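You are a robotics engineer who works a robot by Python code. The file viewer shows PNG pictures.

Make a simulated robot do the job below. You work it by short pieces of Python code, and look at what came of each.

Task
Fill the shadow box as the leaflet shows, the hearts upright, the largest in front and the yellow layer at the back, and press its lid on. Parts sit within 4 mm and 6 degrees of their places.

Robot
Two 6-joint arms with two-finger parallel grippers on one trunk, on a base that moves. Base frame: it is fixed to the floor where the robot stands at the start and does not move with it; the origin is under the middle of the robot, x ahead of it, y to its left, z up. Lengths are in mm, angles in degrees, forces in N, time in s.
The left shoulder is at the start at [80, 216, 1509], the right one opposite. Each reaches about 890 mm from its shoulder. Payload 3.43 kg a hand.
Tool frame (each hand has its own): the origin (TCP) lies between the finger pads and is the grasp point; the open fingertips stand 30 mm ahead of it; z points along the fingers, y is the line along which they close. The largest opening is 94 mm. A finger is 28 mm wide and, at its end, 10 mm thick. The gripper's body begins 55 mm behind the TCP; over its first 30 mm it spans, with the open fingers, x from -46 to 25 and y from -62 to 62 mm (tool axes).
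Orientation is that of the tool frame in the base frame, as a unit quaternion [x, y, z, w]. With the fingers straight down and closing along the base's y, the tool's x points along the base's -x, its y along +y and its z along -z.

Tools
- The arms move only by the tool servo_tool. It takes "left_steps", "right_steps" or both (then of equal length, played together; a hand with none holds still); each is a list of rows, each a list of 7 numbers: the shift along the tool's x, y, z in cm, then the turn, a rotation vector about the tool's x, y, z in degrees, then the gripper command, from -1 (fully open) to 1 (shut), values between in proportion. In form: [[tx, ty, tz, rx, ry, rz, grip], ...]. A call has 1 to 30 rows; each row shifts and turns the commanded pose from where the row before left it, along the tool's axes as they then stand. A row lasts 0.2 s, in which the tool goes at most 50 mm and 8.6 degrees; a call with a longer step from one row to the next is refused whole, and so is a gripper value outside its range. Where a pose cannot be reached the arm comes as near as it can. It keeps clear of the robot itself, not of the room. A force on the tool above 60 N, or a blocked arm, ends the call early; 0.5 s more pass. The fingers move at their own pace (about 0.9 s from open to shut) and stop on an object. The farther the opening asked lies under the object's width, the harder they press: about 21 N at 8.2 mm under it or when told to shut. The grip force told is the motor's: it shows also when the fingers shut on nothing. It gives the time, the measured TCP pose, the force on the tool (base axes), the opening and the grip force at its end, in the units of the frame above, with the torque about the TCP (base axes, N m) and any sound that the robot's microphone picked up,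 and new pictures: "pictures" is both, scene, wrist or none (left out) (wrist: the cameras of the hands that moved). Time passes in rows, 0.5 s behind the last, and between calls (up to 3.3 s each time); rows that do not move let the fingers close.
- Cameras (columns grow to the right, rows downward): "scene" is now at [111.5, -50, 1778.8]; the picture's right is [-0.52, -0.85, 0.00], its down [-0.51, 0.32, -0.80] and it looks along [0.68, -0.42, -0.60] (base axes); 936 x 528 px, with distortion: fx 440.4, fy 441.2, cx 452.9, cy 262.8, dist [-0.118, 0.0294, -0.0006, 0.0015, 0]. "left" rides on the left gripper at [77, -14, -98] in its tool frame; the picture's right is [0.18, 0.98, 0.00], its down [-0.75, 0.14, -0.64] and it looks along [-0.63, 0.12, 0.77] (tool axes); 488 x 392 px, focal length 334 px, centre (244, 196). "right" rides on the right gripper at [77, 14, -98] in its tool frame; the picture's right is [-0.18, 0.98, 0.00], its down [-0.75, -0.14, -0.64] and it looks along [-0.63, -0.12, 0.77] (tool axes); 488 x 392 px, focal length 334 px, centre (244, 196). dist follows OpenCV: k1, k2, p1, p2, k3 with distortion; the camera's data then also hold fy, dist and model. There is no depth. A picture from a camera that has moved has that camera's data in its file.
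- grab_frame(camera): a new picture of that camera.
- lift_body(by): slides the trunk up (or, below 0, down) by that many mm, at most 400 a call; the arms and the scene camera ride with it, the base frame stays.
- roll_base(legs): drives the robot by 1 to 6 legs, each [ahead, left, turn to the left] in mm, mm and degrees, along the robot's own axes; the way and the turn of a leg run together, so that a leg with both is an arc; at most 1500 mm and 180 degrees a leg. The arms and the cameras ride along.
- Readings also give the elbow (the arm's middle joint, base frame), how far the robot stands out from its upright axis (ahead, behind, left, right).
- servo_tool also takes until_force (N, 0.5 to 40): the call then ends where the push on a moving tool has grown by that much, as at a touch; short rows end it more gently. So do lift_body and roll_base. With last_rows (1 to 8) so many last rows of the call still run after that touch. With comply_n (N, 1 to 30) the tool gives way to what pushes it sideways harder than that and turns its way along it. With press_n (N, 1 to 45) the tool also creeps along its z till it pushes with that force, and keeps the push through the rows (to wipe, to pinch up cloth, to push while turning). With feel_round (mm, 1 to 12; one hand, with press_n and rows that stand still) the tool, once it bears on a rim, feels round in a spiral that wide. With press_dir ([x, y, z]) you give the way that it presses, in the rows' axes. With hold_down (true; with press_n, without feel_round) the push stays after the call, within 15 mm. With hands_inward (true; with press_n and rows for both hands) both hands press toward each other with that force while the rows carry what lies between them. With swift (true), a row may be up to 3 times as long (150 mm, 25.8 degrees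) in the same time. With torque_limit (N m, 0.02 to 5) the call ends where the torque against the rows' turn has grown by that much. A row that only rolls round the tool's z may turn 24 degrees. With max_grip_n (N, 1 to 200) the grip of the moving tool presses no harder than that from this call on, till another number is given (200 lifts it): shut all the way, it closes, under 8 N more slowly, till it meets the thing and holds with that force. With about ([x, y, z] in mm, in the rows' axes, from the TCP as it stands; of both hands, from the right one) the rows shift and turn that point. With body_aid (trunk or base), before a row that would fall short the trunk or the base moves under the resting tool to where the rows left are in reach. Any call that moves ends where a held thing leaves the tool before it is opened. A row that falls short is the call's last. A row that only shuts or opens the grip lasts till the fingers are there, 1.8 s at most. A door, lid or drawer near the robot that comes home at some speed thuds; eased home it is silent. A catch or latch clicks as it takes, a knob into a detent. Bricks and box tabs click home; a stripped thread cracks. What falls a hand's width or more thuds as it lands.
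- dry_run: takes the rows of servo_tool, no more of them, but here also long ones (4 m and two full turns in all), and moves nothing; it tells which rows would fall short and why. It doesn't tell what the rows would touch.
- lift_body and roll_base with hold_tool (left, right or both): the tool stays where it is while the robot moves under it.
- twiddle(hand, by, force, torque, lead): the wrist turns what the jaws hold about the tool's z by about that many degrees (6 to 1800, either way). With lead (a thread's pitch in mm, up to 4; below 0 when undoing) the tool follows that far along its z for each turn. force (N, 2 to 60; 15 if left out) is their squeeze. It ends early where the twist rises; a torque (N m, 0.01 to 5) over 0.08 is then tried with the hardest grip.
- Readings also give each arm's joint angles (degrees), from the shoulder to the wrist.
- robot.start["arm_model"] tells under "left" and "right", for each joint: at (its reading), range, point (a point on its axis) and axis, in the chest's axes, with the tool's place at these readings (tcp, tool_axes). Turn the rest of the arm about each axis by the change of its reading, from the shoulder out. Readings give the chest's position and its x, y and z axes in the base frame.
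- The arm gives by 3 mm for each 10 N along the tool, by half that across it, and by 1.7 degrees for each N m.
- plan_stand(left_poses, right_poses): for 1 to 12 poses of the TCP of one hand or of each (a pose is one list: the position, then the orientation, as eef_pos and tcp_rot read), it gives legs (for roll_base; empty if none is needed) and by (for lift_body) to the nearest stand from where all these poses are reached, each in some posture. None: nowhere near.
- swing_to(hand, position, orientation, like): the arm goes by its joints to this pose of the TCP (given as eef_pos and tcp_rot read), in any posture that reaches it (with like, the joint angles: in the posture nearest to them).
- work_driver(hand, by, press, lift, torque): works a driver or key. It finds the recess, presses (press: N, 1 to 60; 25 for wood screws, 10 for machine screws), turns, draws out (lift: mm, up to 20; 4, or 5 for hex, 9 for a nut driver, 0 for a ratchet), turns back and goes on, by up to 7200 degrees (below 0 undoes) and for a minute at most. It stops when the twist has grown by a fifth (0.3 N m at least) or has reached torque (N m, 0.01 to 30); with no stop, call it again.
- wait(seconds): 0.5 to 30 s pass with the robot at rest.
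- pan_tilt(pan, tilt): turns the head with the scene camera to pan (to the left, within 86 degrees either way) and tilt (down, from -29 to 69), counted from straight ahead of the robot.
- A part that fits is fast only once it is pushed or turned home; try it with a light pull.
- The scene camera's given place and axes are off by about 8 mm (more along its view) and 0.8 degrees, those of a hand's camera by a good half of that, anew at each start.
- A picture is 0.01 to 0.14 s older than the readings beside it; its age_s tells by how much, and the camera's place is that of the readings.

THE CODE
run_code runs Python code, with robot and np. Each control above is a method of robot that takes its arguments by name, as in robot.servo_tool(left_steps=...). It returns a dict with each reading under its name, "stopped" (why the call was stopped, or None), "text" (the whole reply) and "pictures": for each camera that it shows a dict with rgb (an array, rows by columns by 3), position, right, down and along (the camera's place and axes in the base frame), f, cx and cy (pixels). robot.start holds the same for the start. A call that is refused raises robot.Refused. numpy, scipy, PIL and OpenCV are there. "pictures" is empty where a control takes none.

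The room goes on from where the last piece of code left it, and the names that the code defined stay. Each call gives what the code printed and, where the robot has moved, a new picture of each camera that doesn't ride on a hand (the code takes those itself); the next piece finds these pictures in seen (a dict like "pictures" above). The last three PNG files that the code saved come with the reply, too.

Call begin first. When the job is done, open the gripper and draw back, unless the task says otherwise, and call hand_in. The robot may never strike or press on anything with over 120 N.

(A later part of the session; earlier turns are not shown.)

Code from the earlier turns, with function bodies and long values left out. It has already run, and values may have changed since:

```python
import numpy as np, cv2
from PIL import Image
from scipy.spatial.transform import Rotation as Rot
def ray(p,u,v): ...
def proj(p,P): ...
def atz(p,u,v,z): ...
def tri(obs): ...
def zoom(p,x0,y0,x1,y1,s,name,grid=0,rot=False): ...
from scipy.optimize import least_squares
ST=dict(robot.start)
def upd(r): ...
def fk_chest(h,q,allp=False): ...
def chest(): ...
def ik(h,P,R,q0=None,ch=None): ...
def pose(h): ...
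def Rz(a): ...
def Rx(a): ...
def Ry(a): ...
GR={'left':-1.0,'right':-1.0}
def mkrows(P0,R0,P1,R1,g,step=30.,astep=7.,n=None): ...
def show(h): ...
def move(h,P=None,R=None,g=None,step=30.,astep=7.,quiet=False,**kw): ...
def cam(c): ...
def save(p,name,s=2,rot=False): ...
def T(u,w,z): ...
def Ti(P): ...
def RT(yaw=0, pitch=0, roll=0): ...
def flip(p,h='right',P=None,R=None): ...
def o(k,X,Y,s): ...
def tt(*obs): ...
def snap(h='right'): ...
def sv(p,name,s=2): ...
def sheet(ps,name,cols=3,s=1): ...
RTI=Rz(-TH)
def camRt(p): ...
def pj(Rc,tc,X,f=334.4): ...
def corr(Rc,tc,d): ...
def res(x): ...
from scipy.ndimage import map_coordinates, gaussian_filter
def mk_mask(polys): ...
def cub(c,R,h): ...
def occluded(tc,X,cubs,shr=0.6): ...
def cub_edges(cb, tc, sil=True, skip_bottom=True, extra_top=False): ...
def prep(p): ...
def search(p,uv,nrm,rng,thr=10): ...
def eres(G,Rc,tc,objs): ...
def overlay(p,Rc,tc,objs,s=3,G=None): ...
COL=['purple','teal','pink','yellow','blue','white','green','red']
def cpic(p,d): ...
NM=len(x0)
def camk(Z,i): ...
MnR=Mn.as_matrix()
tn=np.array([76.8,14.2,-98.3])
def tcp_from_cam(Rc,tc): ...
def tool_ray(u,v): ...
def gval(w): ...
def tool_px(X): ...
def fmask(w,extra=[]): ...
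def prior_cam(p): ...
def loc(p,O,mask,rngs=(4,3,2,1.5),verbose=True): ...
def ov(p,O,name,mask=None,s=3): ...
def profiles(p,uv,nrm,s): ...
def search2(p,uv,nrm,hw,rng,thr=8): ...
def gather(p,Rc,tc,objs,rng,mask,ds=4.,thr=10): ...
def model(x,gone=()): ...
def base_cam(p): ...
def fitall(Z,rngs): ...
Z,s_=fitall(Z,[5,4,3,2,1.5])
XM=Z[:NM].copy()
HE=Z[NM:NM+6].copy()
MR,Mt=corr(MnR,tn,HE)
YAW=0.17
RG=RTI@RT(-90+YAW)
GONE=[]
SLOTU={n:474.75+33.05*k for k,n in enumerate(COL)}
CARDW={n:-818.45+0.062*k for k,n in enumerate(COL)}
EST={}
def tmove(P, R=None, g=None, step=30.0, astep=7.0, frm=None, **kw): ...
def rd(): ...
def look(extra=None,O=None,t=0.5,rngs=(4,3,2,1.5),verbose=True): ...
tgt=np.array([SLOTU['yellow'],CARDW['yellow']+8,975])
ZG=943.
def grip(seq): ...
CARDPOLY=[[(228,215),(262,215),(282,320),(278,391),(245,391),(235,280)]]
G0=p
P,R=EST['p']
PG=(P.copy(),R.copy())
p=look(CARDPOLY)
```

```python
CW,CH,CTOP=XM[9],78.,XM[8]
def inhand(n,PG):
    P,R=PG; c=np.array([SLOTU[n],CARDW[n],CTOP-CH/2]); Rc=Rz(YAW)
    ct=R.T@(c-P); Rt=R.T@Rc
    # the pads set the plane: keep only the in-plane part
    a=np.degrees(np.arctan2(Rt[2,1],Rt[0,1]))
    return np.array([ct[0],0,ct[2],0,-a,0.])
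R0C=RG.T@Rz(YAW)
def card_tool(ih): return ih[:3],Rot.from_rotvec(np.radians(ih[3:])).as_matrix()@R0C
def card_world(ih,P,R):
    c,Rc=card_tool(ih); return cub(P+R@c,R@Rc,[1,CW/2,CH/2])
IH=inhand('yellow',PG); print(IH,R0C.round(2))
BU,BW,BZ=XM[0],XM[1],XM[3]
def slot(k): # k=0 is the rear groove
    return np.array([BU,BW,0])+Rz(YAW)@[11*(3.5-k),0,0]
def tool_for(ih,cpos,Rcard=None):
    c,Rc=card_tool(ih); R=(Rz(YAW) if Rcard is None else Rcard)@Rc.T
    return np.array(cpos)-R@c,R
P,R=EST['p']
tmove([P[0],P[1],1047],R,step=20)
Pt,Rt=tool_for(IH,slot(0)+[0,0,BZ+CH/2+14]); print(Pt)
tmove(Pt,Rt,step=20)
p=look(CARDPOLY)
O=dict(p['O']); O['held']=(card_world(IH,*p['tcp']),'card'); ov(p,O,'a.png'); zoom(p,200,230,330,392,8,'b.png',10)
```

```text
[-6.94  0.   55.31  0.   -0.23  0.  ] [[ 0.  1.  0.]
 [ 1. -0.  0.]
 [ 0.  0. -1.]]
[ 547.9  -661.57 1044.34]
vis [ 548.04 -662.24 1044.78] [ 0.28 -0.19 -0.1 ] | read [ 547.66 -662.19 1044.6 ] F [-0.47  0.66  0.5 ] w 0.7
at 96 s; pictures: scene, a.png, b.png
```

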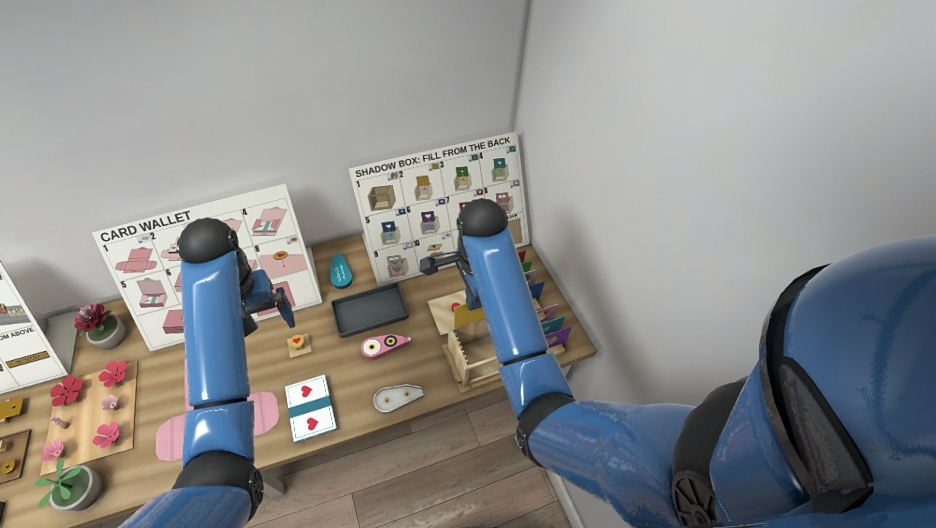

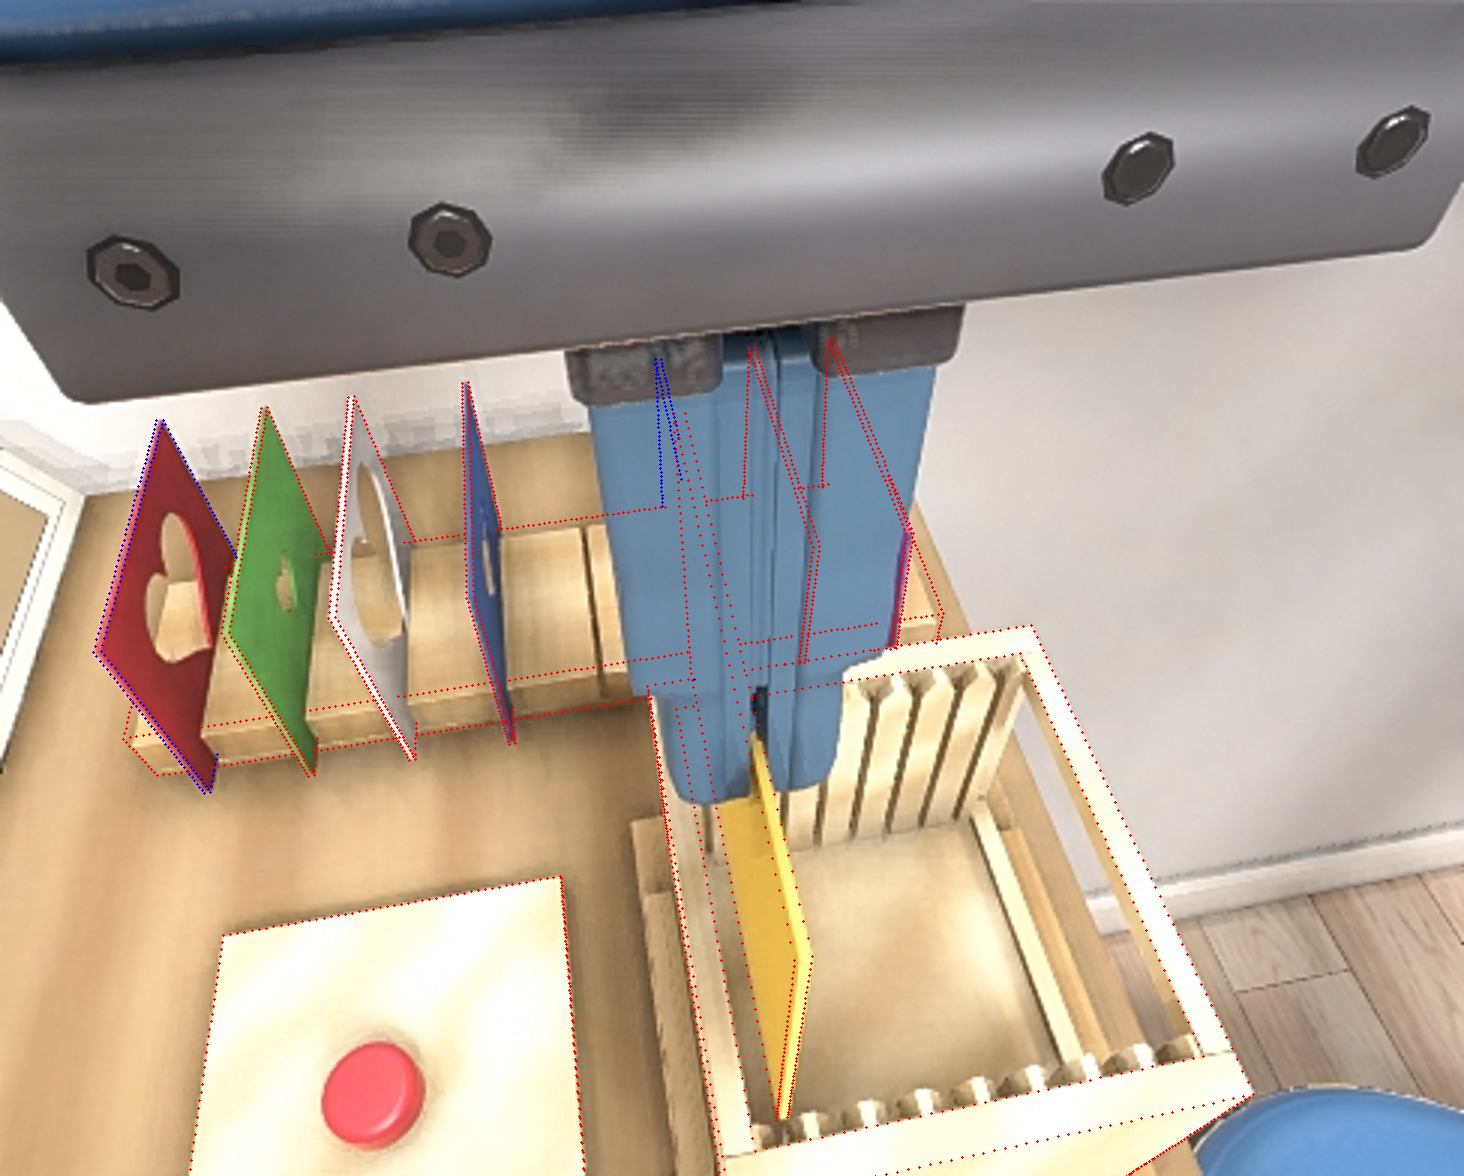

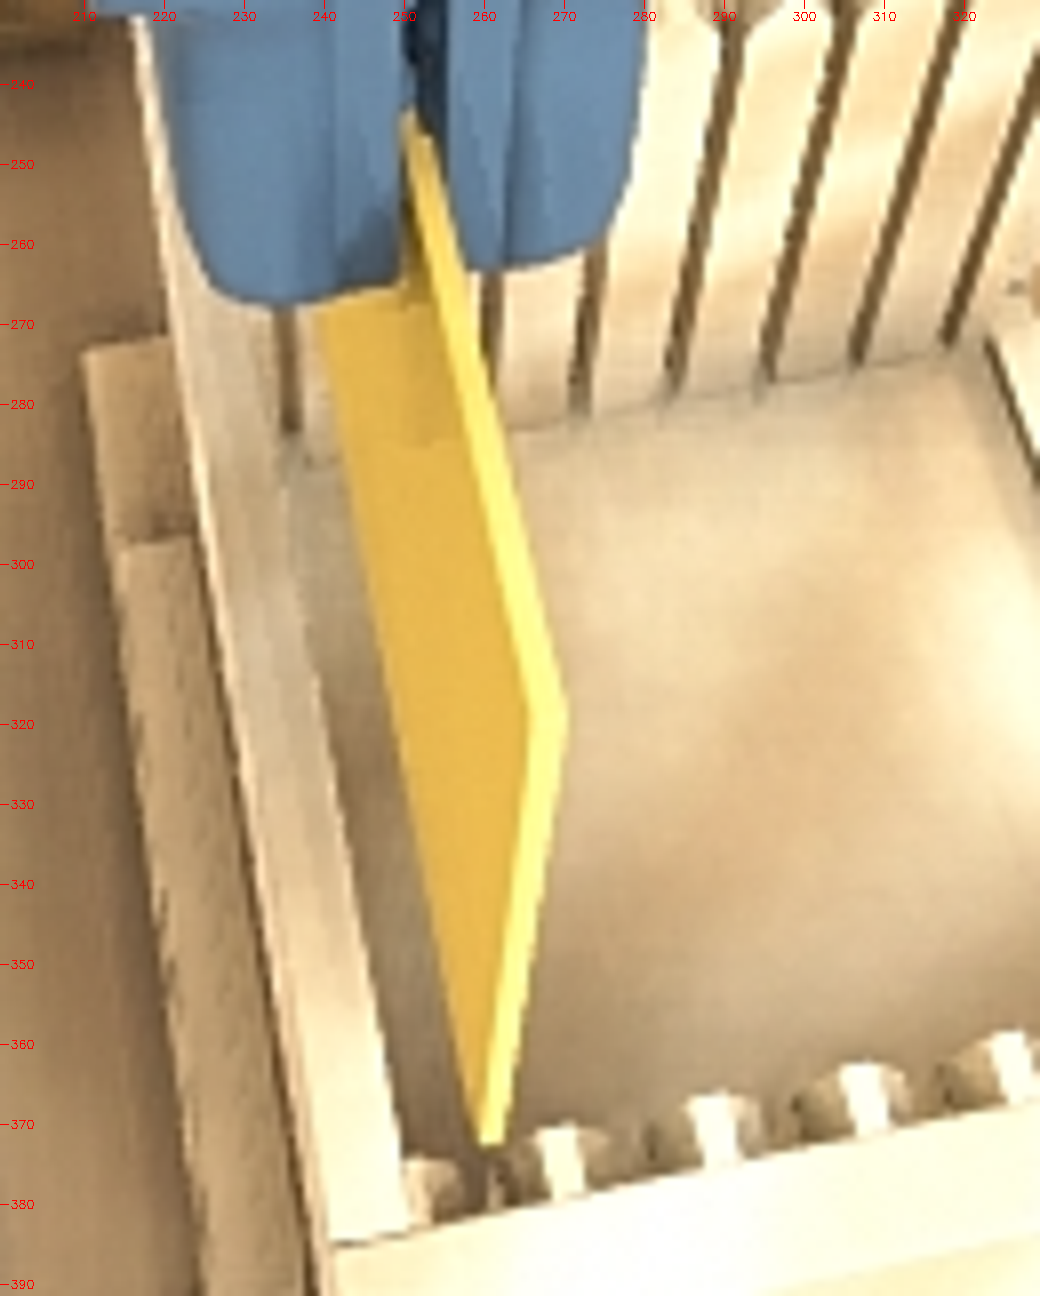

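```python
TIPMASK=mk_mask([[(0,0),(487,0),(487,264),(0,270)]])
def held_cub(ih):
    c,Rc=card_tool(ih); return cub(c,Rc,[1,CW/2,CH/2])
def corner_meas(p,ih):
    c,Rc,h=held_cub(ih); X=c+Rc@[0,CW/2,-CH/2]; uv=tool_px(X)[0]; d=uv-tool_px(X+Rc@[0,0,5])[0]; d/=np.linalg.norm(d)
    g=prep(p); s=np.arange(-6,6.01,.25); t=np.array([-d[1],d[0]]); pr=0
    for o_ in(-.7,0,.7):
        pts=uv+s[:,None]*d+o_*t; pr=pr+np.stack([map_coordinates(g[...,k],[pts[:,1],pts[:,0]],order=1,mode='nearest') for k in range(3)],1)/3
    gd=gaussian_filter(np.linalg.norm(pr[4:]-pr[:-4],axis=1),1); sc=s[2:-2]; k=np.argmax(gd*np.exp(-.5*(sc/3)**2))
    w=gd[max(k-3,0):k+4]-gd[max(k-3,0):k+4].min(); off=(sc[max(k-3,0):k+4]*w).sum()/w.sum()
    return uv+off*d,d,off,gd[k]
def fit_held(p,ih0,verbose=True):
    ih=ih0.copy()
    for rng in(3,1.5):
        cb=held_cub(ih)
        G=gather(p,MR,Mt,{'h':(cb,'card')},rng,TIPMASK,ds=2.)
        c,Rc,h=cb; U=np.array([[np.sign(((Mt-c)@Rc)[0]),t,-1] for t in np.linspace(-.2,.85,25)]); X=c+(U*h)@Rc.T
        uv=tool_px(X); ok=uv[:,1]>275; U=U[ok];uv=uv[ok]; tg=tool_px(X[ok]+Rc[:,1])-uv; nr=np.stack([tg[:,1],-tg[:,0]],1)/np.linalg.norm(tg,axis=1)[:,None]
        off,st,gd=search(p,uv,nr,rng)
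        G['b']=[U[gd],(uv+nr*off[:,None])[gd],nr[gd],np.clip(st[gd]/40,.3,1)*.5]
        cm,cd,coff,cst=corner_meas(p,ih)
        def f(x):
            cb=held_cub(x); e=(tool_px(cb[0]+cb[1]@[0,CW/2,-CH/2])[0]-cm)@cd
            return np.r_[eres(G,MR,Mt,{'h':(cb,0),'b':(cb,0)})/0.8,e/0.4,(x-ih0)/np.array([.3,.5,.3,.5,.15,.5])]
        ih=least_squares(f,ih).x
        if rng==3: c0=coff
    if verbose: print('held',ih,'change',ih-ih0,'corner off %.2f px, strength %.0f'%(c0,cst))
    return ih
IH0=IH.copy()
print(fit_held(G0,IH0)); IH=fit_held(p,IH0)
def card_err(ih,k):
    c,Rc,h=card_world(ih,*EST['p']); b=c+Rc@[0,0,-CH/2]; e=Rz(-YAW)@(b-slot(k)); e[2]=b[2]-BZ
    rv=Rot.from_matrix(Rc@Rz(-YAW)).as_rotvec(degrees=True)
    print('  bottom mid rel. groove',e,'rot',rv); return e,rv
card_err(IH,0)
Pt,Rt=tool_for(IH,slot(0)+[0,0,BZ+CH/2+2.5]); tmove(Pt,Rt,step=6)
p=look(CARDPOLY); card_err(IH,0)
O=dict(p['O']); O['held']=(card_world(IH,*p['tcp']),'card'); zoom(p,225,340,305,392,14,'b.png',10)
Image.fromarray(overlay(p,*p['cam'],O,8)[300*8:392*8,210*8:330*8]).save('a.png')
```

```text
held [-6.9  -0.25 55.32  0.   -0.24 -0.03] change [ 0.05 -0.25  0.01  0.   -0.02 -0.03] corner off -0.04 px, strength 25
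[-6.9  -0.25 55.32  0.   -0.24 -0.03]
held [-6.87 -0.25 55.31 -0.08 -0.22 -0.08] change [ 0.07 -0.25  0.   -0.08  0.01 -0.08] corner off 0.09 px, strength 122
  bottom mid rel. groove [ 0.24 -0.51 14.43] rot [ 0.06 -0.27 -0.02]
vis [ 548.63 -660.96 1031.57] [ 0.02  0.58 -0.15] | read [ 548.44 -661.23 1031.1 ] F [ 0.64 -0.52  0.6 ] w 0.7
  bottom mid rel. groove [-0.44  0.35  1.25] rot [-0.2   0.5  -0.06]
at 97 s; pictures: scene, b.png, a.png
```

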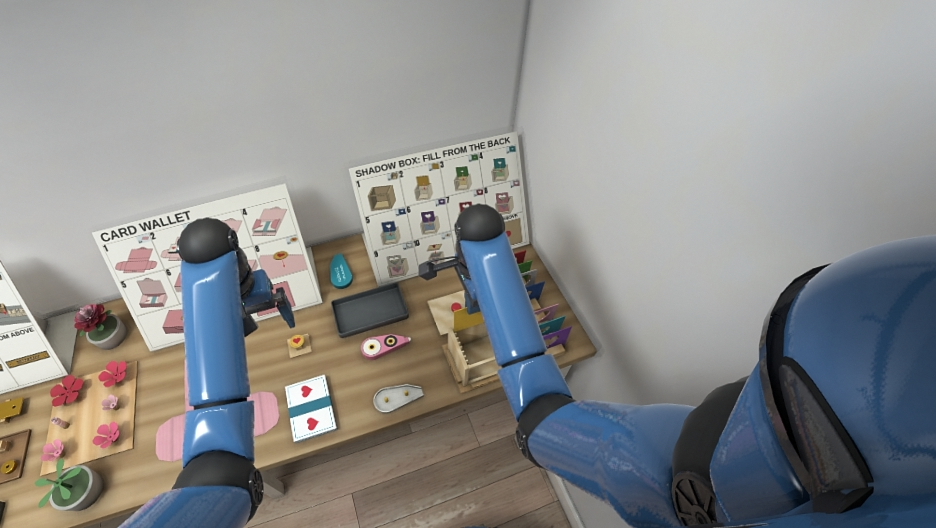

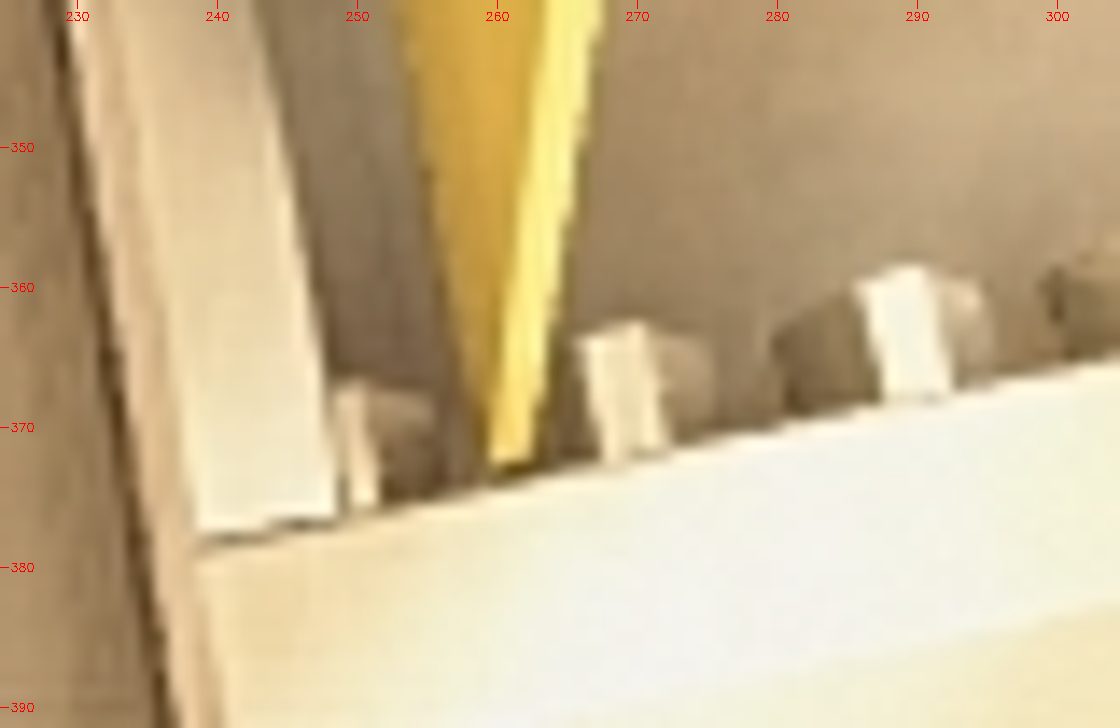

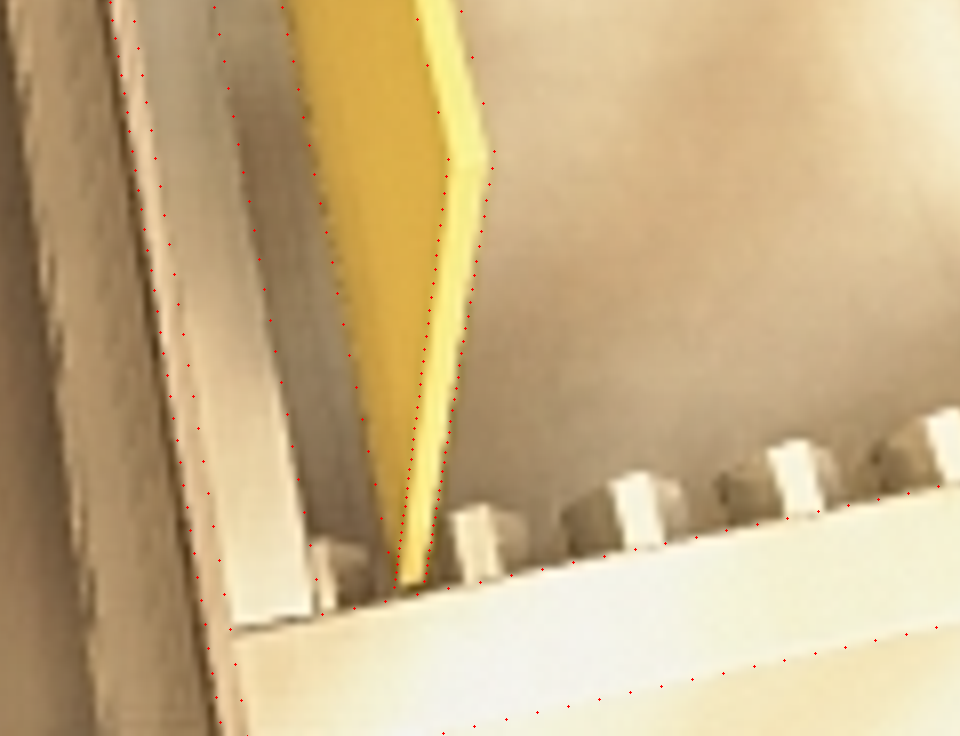

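```python
def down_to(ih,k,zb,gain=0.6,step=3,uf=3):
    Pt,Rt=tool_for(ih,slot(k)+[0,0,BZ+CH/2+zb]); P,R=EST['p']
    # partial correction of the turn, about the layer's lower edge
    rv=Rot.from_matrix(Rt@R.T).as_rotvec()*gain; R1=Rot.from_rotvec(rv).as_matrix()@R
    c,Rc=card_tool(ih); b=c+Rc@[0,0,-CH/2]
    b0=P+R@b; b1=Pt+Rt@b; bt=b0+(b1-b0)*[0.8,0.8,1]
    r=tmove(bt-R1@b,R1,step=step,until_force=uf)
    p=look(CARDPOLY,verbose=False); e,rv=card_err(ih,k); print('     F',RTI@ST['right_force'],'M',RTI@ST['right_moment'])
    return r,p,e
for zb in(-4,-14,-30):
    r,p,e=down_to(IH,0,zb)
    if r['stopped']: break
sv(p,'a.png',3)
```

```text
bottom mid rel. groove [ 0.86  0.65 -3.17] rot [ 0.07 -0.1  -0.04]
     F [ 1.62 -0.31 -0.8 ] M [ 0.01 -0.03 -0.02]
  bottom mid rel. groove [ -1.05  -0.64 -14.46] rot [ 0.05 -0.37  0.04]
     F [ 1.24  0.3  -0.3 ] M [ 0.01 -0.    0.  ]
  bottom mid rel. groove [  0.38   0.23 -29.31] rot [-0.17  0.34  0.26]
     F [-0.65  0.97  0.2 ] M [-0.02 -0.   -0.05]
at 102 s; pictures: scene, a.png
```

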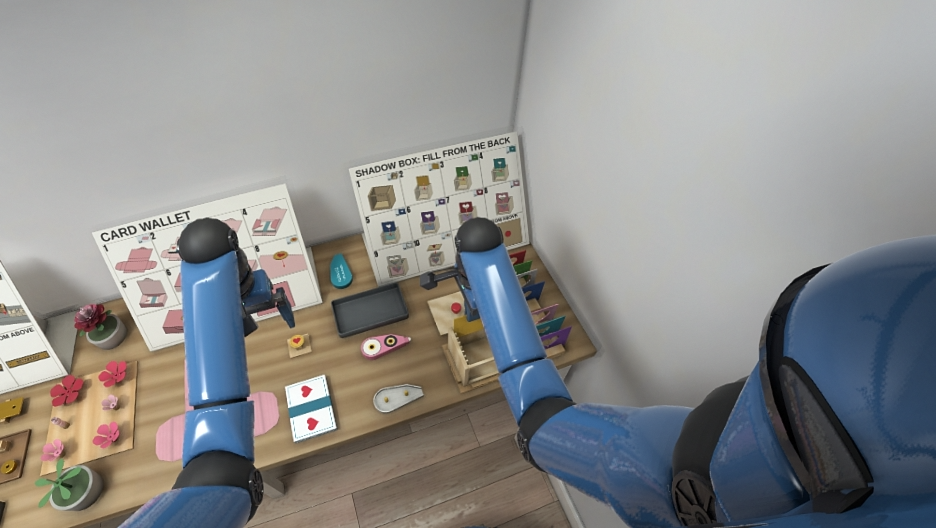

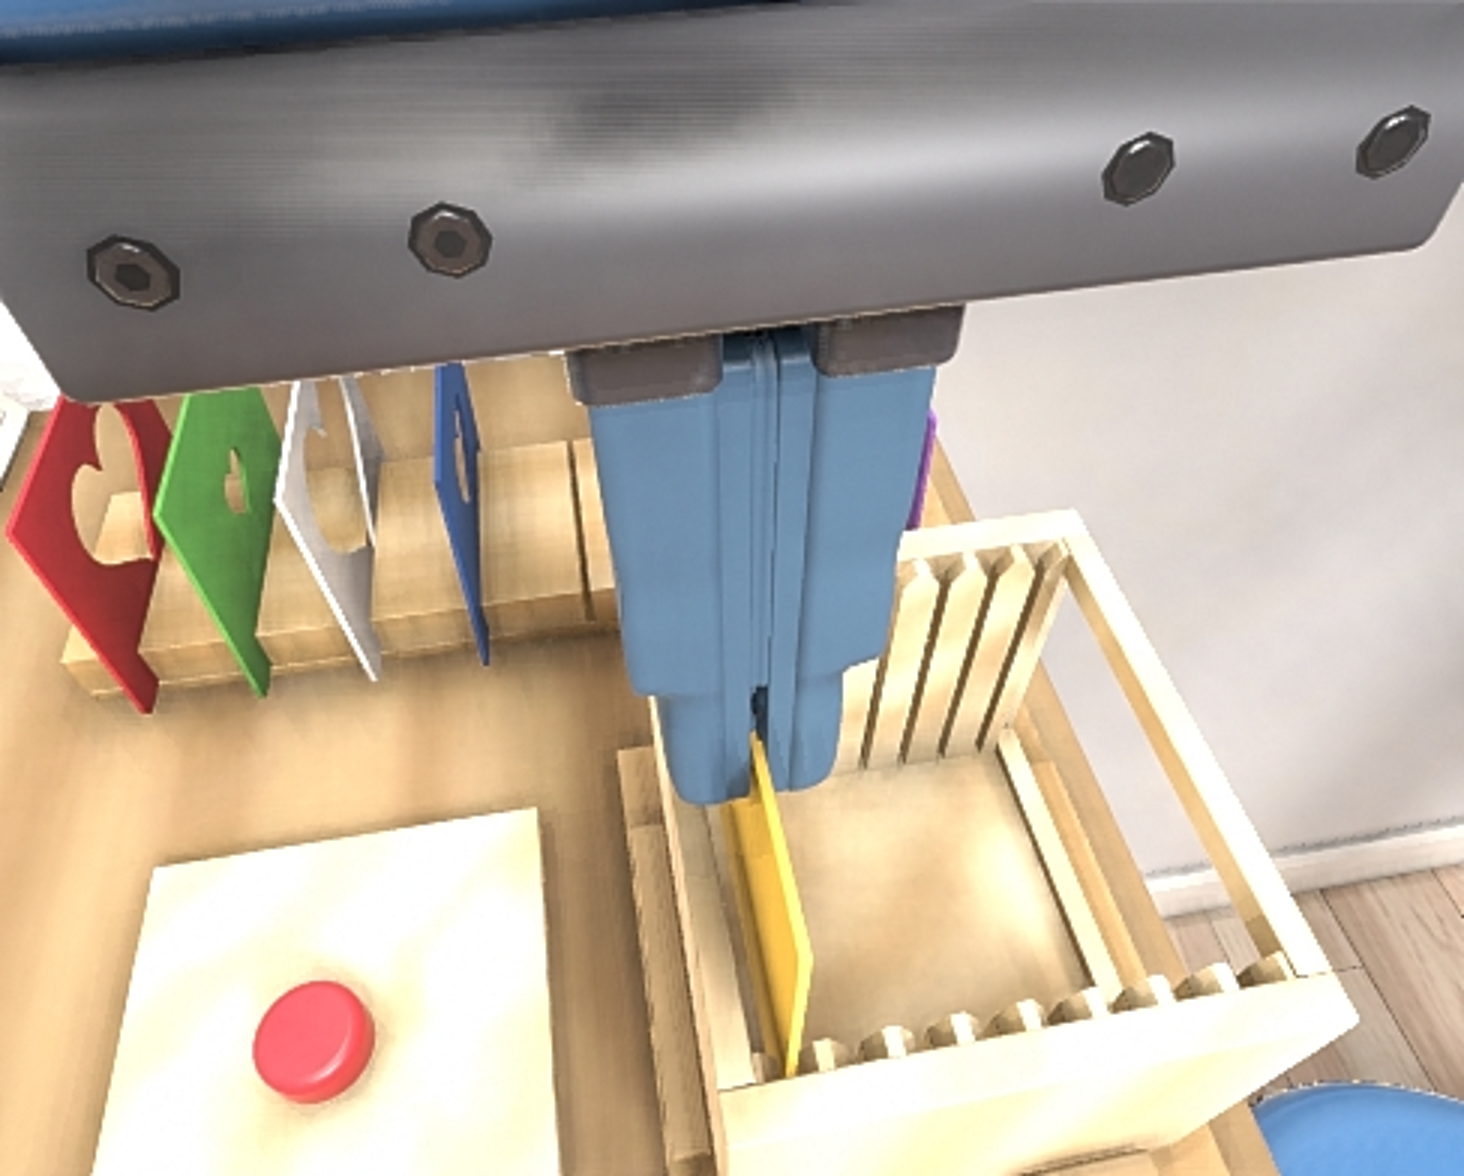

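```python
def down_to(ih,k,zb,gain=0.4,pg=0.5,step=3,uf=3):
    Pt,Rt=tool_for(ih,slot(k)+[0,0,BZ+CH/2+zb]); P,R=EST['p']
    rv=Rot.from_matrix(Rt@R.T).as_rotvec()*gain; R1=Rot.from_rotvec(rv).as_matrix()@R
    c,Rc=card_tool(ih); b=c+Rc@[0,0,-CH/2]
    b0=P+R@b; b1=Pt+Rt@b; bt=b0+(b1-b0)*[pg,pg,1]
    r=tmove(bt-R1@b,R1,step=step,until_force=uf)
    p=look(CARDPOLY,verbose=False); e,rv=card_err(ih,k); print('     F',RTI@ST['right_force'],'M',RTI@ST['right_moment'],'tips over rim %.1f'%(EST['p'][0][2]-30-BZ))
    return r,p,e
for zb in(-48,-62):
    r,p,e=down_to(IH,0,zb,step=4)
    if r['stopped']: break
sv(p,'a.png',2)
if not r['stopped']:
    r=grip([gval(4),gval(6),gval(8),gval(10),gval(10),gval(10)])
    p=look(CARDPOLY); sv(p,'b.png',3)
```

```text
bottom mid rel. groove [ -0.36  -0.36 -47.93] rot [-0.12  0.35  0.2 ]
     F [-0.08 -0.18 -0.7 ] M [-0.01 -0.05  0.  ] tips over rim 16.4
  bottom mid rel. groove [  0.37   0.7  -61.67] rot [-0.09  0.48  0.18]
     F [0.4  0.15 0.  ] M [ 0.04 -0.02  0.01] tips over rim 2.6
grip w 8.7 gf 0.0 F [0.08 0.4  0.2 ] []
vis [ 549.29 -660.97  968.58] [0.34 0.05 0.13] | read [ 549.51 -661.29  967.8 ] F [ 0.01 -0.22  0.3 ] w 8.7
at 108 s; pictures: scene, a.png, b.png
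```

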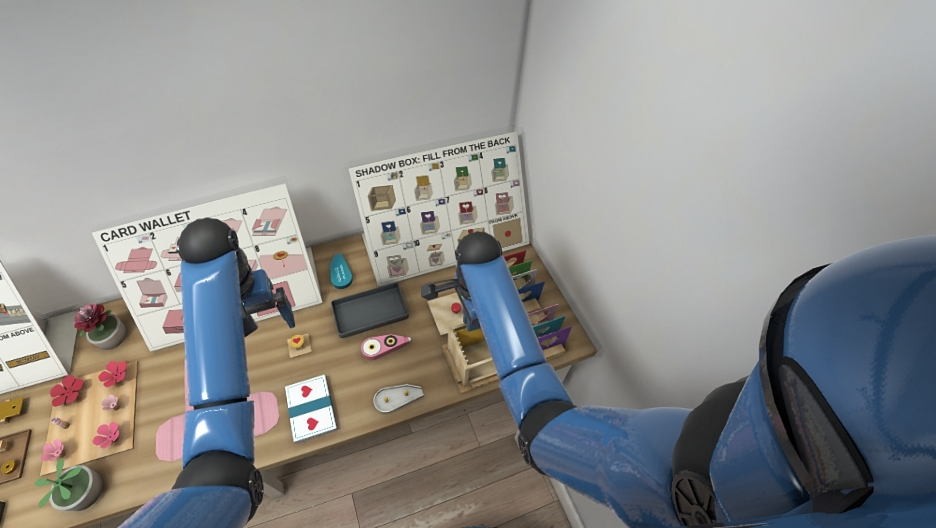

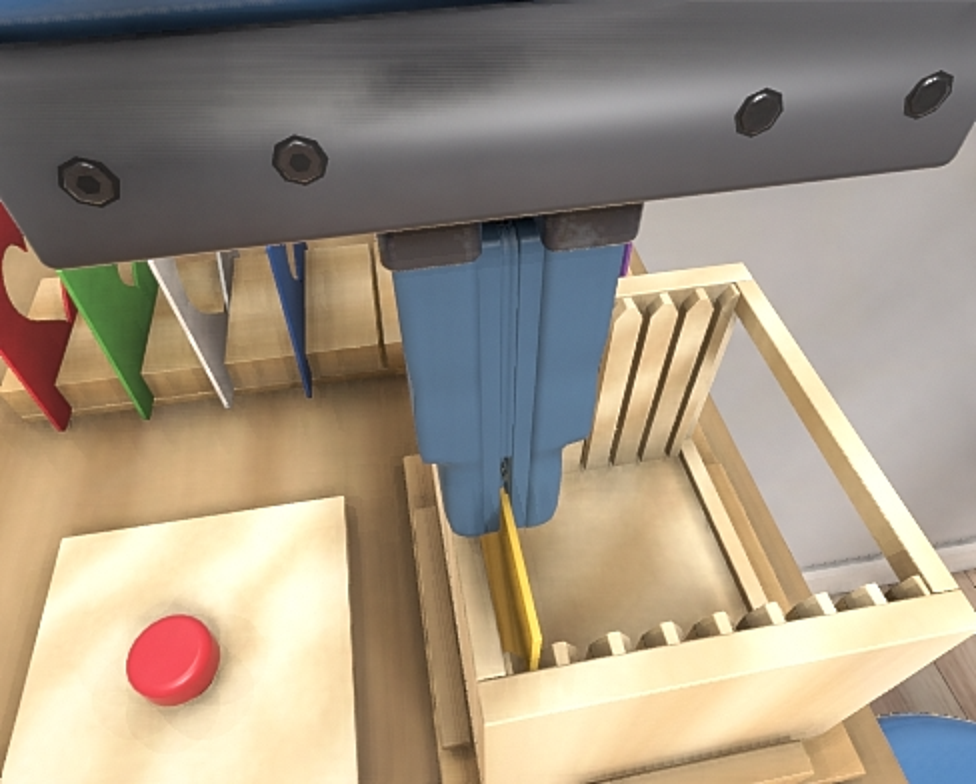

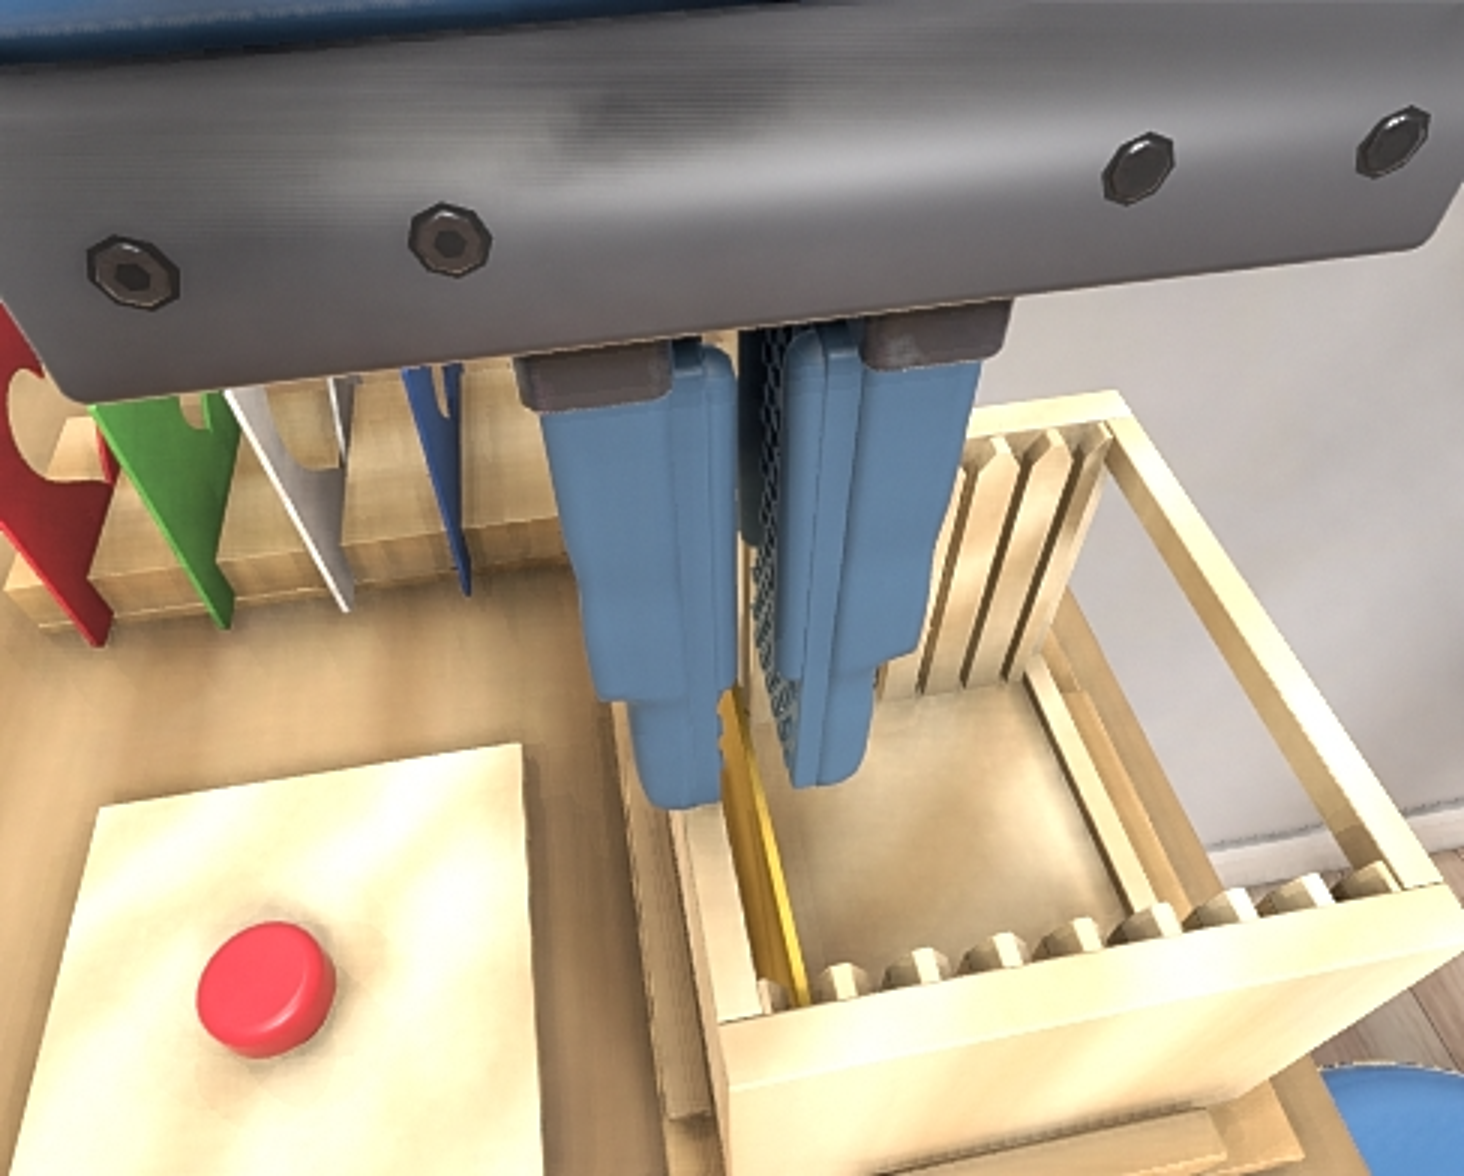

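```python
P,R=EST['p']; tmove(P+[0,0,45],R,step=15)
tmove([490,-668,1010],RTI@RT(-10),g=-1)
p=look(); V1=p; zoom(p,120,130,380,390,4,'a.png')
tmove([520,-630,1005],RG)
p=look(); V2=p; zoom(p,140,130,400,390,4,'b.png')
def fit_placed(ps,k,z0=932.):
    x=np.array([0,0,z0,0,0.])
    def mk(x):
        R=Rz(YAW+x[3])@Ry(x[4]); return cub(slot(k)+[x[0],x[1],x[2]]+R@[0,0,-CH/2],R,[.85,CW/2,CH/2])
    for rng in(4,2):
        Gs=[]
        for p in ps:
            c,R,h=mk(x); U=np.array([[0,t,1] for t in np.linspace(-.85,.85,40)]); X=c+(U*h)@R.T; Rc,tc=p['cam']
            uv=pj(Rc,tc,X); tg=pj(Rc,tc,X+R[:,1])-uv; nr=np.stack([tg[:,1],-tg[:,0]],1)/np.linalg.norm(tg,axis=1)[:,None]
            ok=(uv[:,0]>5)&(uv[:,0]<482)&(uv[:,1]>4)&(uv[:,1]<387); ok[ok]&=~p['mask'][uv[ok,1].round().astype(int),uv[ok,0].round().astype(int)]
            hw=np.abs(((pj(Rc,tc,X+R[:,0]*h[0])-uv)*nr).sum(1)); off,st,gd=search2(p,uv[ok],nr[ok],hw[ok],rng)
            Gs.append({'c':[U[ok][gd],(uv[ok]+nr[ok]*off[:,None])[gd],nr[ok][gd],np.clip(st[gd]/40,.3,1)]})
        x=least_squares(lambda x:np.concatenate([eres(G,*p['cam'],{'c':(mk(x),0)}) for G,p in zip(Gs,ps)]+[[x[1],x[4],x[3]*.3]]),x).x
    return x
print(fit_placed([V1,V2],0))
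```

```text
vis [ 488.4  -667.89 1009.64] [ 0.   -0.02 79.35] | read [ 489.39 -668.12 1009.3 ] F [ 0.79 -1.14 -0.2 ] w 94.1
vis [ 519.92 -629.07 1004.96] [-0.22  0.12  0.34] | read [ 520.18 -629.08 1005.3 ] F [0.74 0.65 0.  ] w 94.1
[ -0.37   0.   932.26   0.14   0.  ]
at 116 s; pictures: scene, a.png, b.png
```

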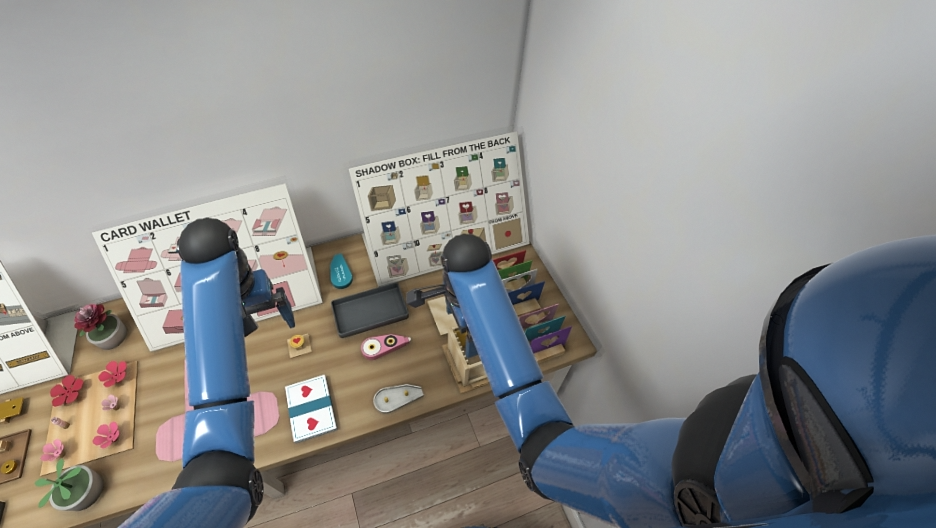

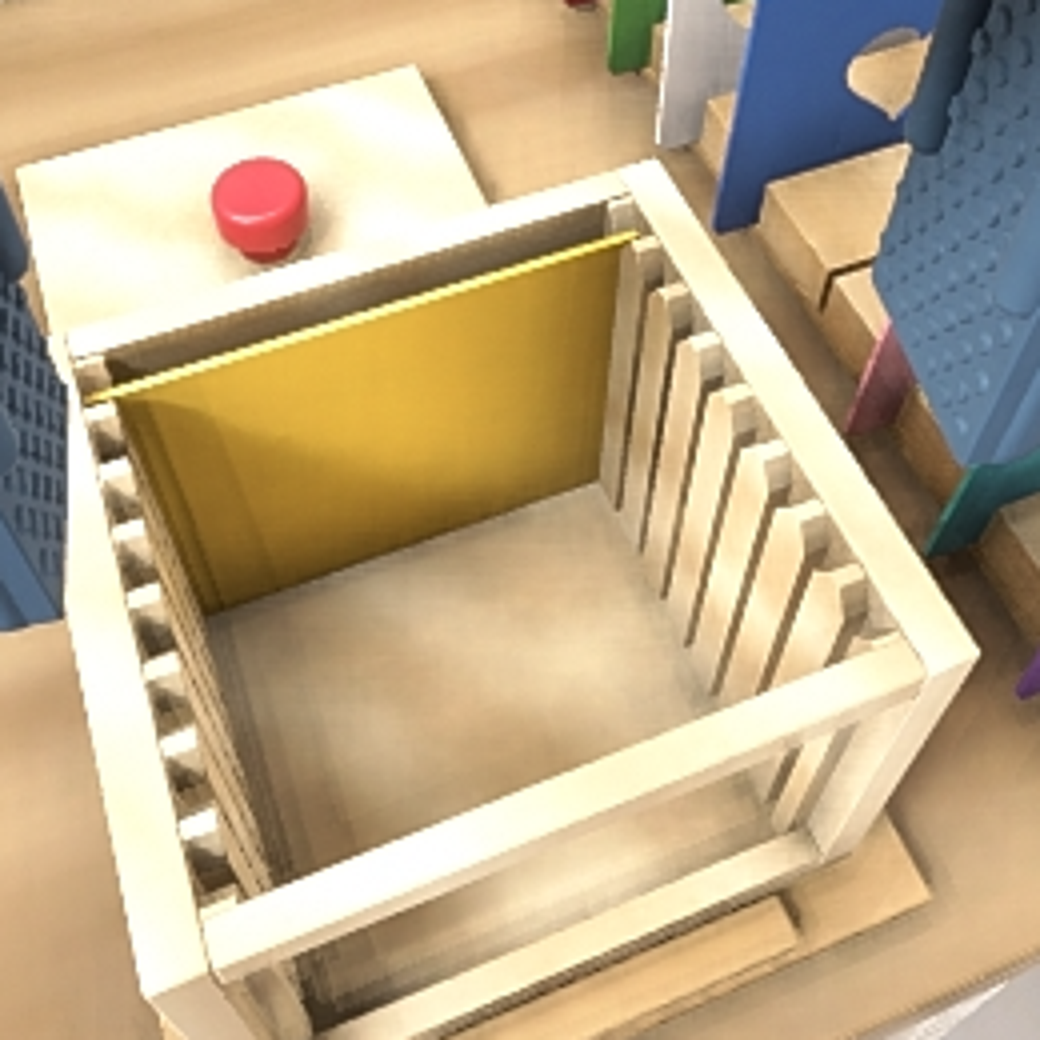

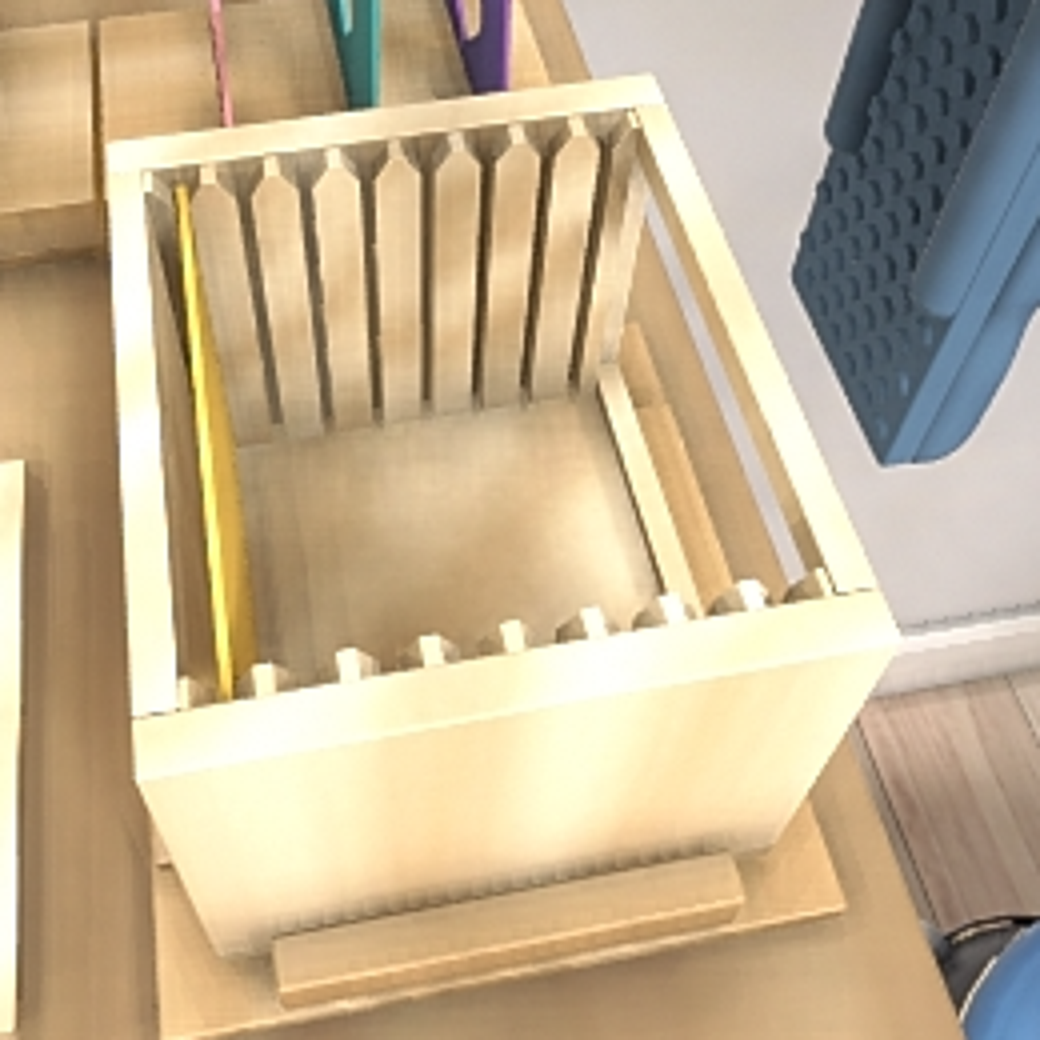

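```python
c,C=chest()
for n in ('green','red','white','blue','teal','purple'):
    for dz in (0,-60,-100,-140):
        print(n,dz,[ (lambda q,e,m:(round(q[3]),round(q[5]),round(e,1)))(*ik('right',T(SLOTU[n],-810,z),RT(-90),ch=(c+[0,0,dz],C))) for z in (943,1047)])
for k in range(8): print(k,[ (lambda q,e,m:(round(q[3]),round(q[5],1),round(e,1)))(*ik('right',T(slot(k)[0],-661,z),RT(-90))) for z in (1033,1040,1047)])
print(Ti(pose('left')[0]),ST['chest position'])
```

```text
green 0 [(12, -64, 12.8), (48, -93, 0.0)]
green -60 [(36, -83, 0.0), (58, -103, 0.0)]
green -100 [(47, -92, 0.0), (63, -109, 0.0)]
green -140 [(55, -99, 0.0), (66, -115, 0.0)]
red 0 [(12, -63, 36.5), (24, -81, 0.0)]
red -60 [(12, -70, 12.3), (43, -96, 0.0)]
red -100 [(21, -79, 0.0), (49, -102, 0.0)]
red -140 [(37, -91, 0.0), (53, -108, 0.0)]
white 0 [(34, -76, 0.0), (62, -99, 0.0)]
white -60 [(53, -90, 0.0), (70, -108, 0.0)]
white -100 [(61, -98, 0.0), (74, -114, 0.0)]
white -140 [(67, -105, 0.0), (77, -120, 0.0)]
blue 0 [(51, -83, 0.0), (72, -103, 0.0)]
blue -60 [(65, -95, 0.0), (80, -113, 0.0)]
blue -100 [(71, -102, 0.0), (83, -118, 0.0)]
blue -140 [(77, -109, 0.0), (86, -124, 0.0)]
teal 0 [(79, -94, 0.0), (96, -112, 0.0)]
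teal -60 [(90, -104, 0.0), (102, -122, 0.0)]
teal -100 [(95, -111, 0.0), (106, -128, 0.0)]
teal -140 [(100, -118, 0.0), (109, -134, 0.0)]
purple 0 [(86, -95, 0.0), (102, -113, 0.0)]
purple -60 [(96, -106, 0.0), (109, -124, 0.0)]
purple -100 [(102, -113, 0.0), (112, -130, 0.0)]
purple -140 [(106, -120, 0.0), (115, -137, 0.0)]
0 [(93, np.float64(-108.9), 0.0), (94, np.float64(-110.1), 0.0), (95, np.float64(-111.3), 0.0)]
1 [(95, np.float64(-109.6), 0.0), (96, np.float64(-110.8), 0.0), (97, np.float64(-112.0), 0.0)]
2 [(98, np.float64(-110.3), 0.0), (98, np.float64(-111.5), 0.0), (99, np.float64(-112.7), 0.0)]
3 [(100, np.float64(-110.9), 0.0), (101, np.float64(-112.1), 0.0), (102, np.float64(-113.3), 0.0)]
4 [(102, np.float64(-111.5), 0.0), (103, np.float64(-112.7), 0.0), (104, np.float64(-113.9), 0.0)]
5 [(104, np.float64(-111.9), 0.0), (105, np.float64(-113.2), 0.0), (106, np.float64(-114.4), 0.0)]
6 [(106, np.float64(-112.4), 0.0), (107, np.float64(-113.6), 0.0), (108, np.float64(-114.8), 0.0)]
7 [(108, np.float64(-112.8), 0.0), (109, np.float64(-114.0), 0.0), (110, np.float64(-115.2), 0.0)]
[ 597.52 -270.13 1091.3 ] [196.0, -373.3, 1507.5]
at 116 s; pictures: none, as the robot has not moved
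```

```python
def blend(tgt,Rt,pg=0.7,gain=0.5,zg=1.0):
    P,R=EST['p']; rv=Rot.from_matrix(Rt@R.T).as_rotvec()*gain
    return P+(np.array(tgt)-P)*[pg,pg,zg],Rot.from_rotvec(rv).as_matrix()@R
def trunk(by):
    r=upd(robot.lift_body(by=by,hold_tool='right'))
    print('trunk',r['stopped'],ST['chest position'],ST['trunk travel left (down, up)']); EST['p']=rd()
def approach(n,dz=0,zh=1015):
    tg=np.array([SLOTU[n],CARDW[n]+7.5,zh])
    tmove(tg,g=gval(18),step=25)
    if dz: trunk(dz)
    p=look()
    tg[2]=970; r=tmove(tg,step=12); p=look()
    tg[2]=ZG; r=tmove(*blend(tg,RG),step=7,until_force=4); p=look()
    e=EST['p'][0]-tg
    if not r['stopped'] and (abs(e[0])>0.6 or abs(e[2])>1.2):
        tmove(*blend(tg,RG,0.6,0.4,0.6)); p=look()
    print('error',EST['p'][0]-tg)
    return p
p=approach('green',-80,1025); ov(p,p['O'],'a.png',s=2)
```

```text
trunk None [195.7, -372.7, 1430.7] [-760.0, 80.0]
vis [ 674.51 -810.07 1025.33] [ 0.04 -0.31 -0.03] | read [ 673.66 -810.32 1024.5 ] F [-0.83  1.05  0.4 ] w 17.8
vis [ 672.53 -809.56  969.32] [ 0.04 -0.11 -0.08] | read [ 672.05 -808.8   970.  ] F [ 0.02  0.76 -0.3 ] w 17.8
vis [ 672.26 -810.59  943.27] [ 0.06 -0.2  -0.05] | read [ 671.9  -809.83  942.3 ] F [-0.29  0.8   0.1 ] w 17.8
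vis [ 672.74 -810.49  942.8 ] [-0.25  0.47 -0.05] | read [ 672.39 -809.73  941.8 ] F [ 0.15 -0.4  -0.4 ] w 17.8
error [-0.31  0.09 -0.2 ]
at 125 s; pictures: scene, a.png
```

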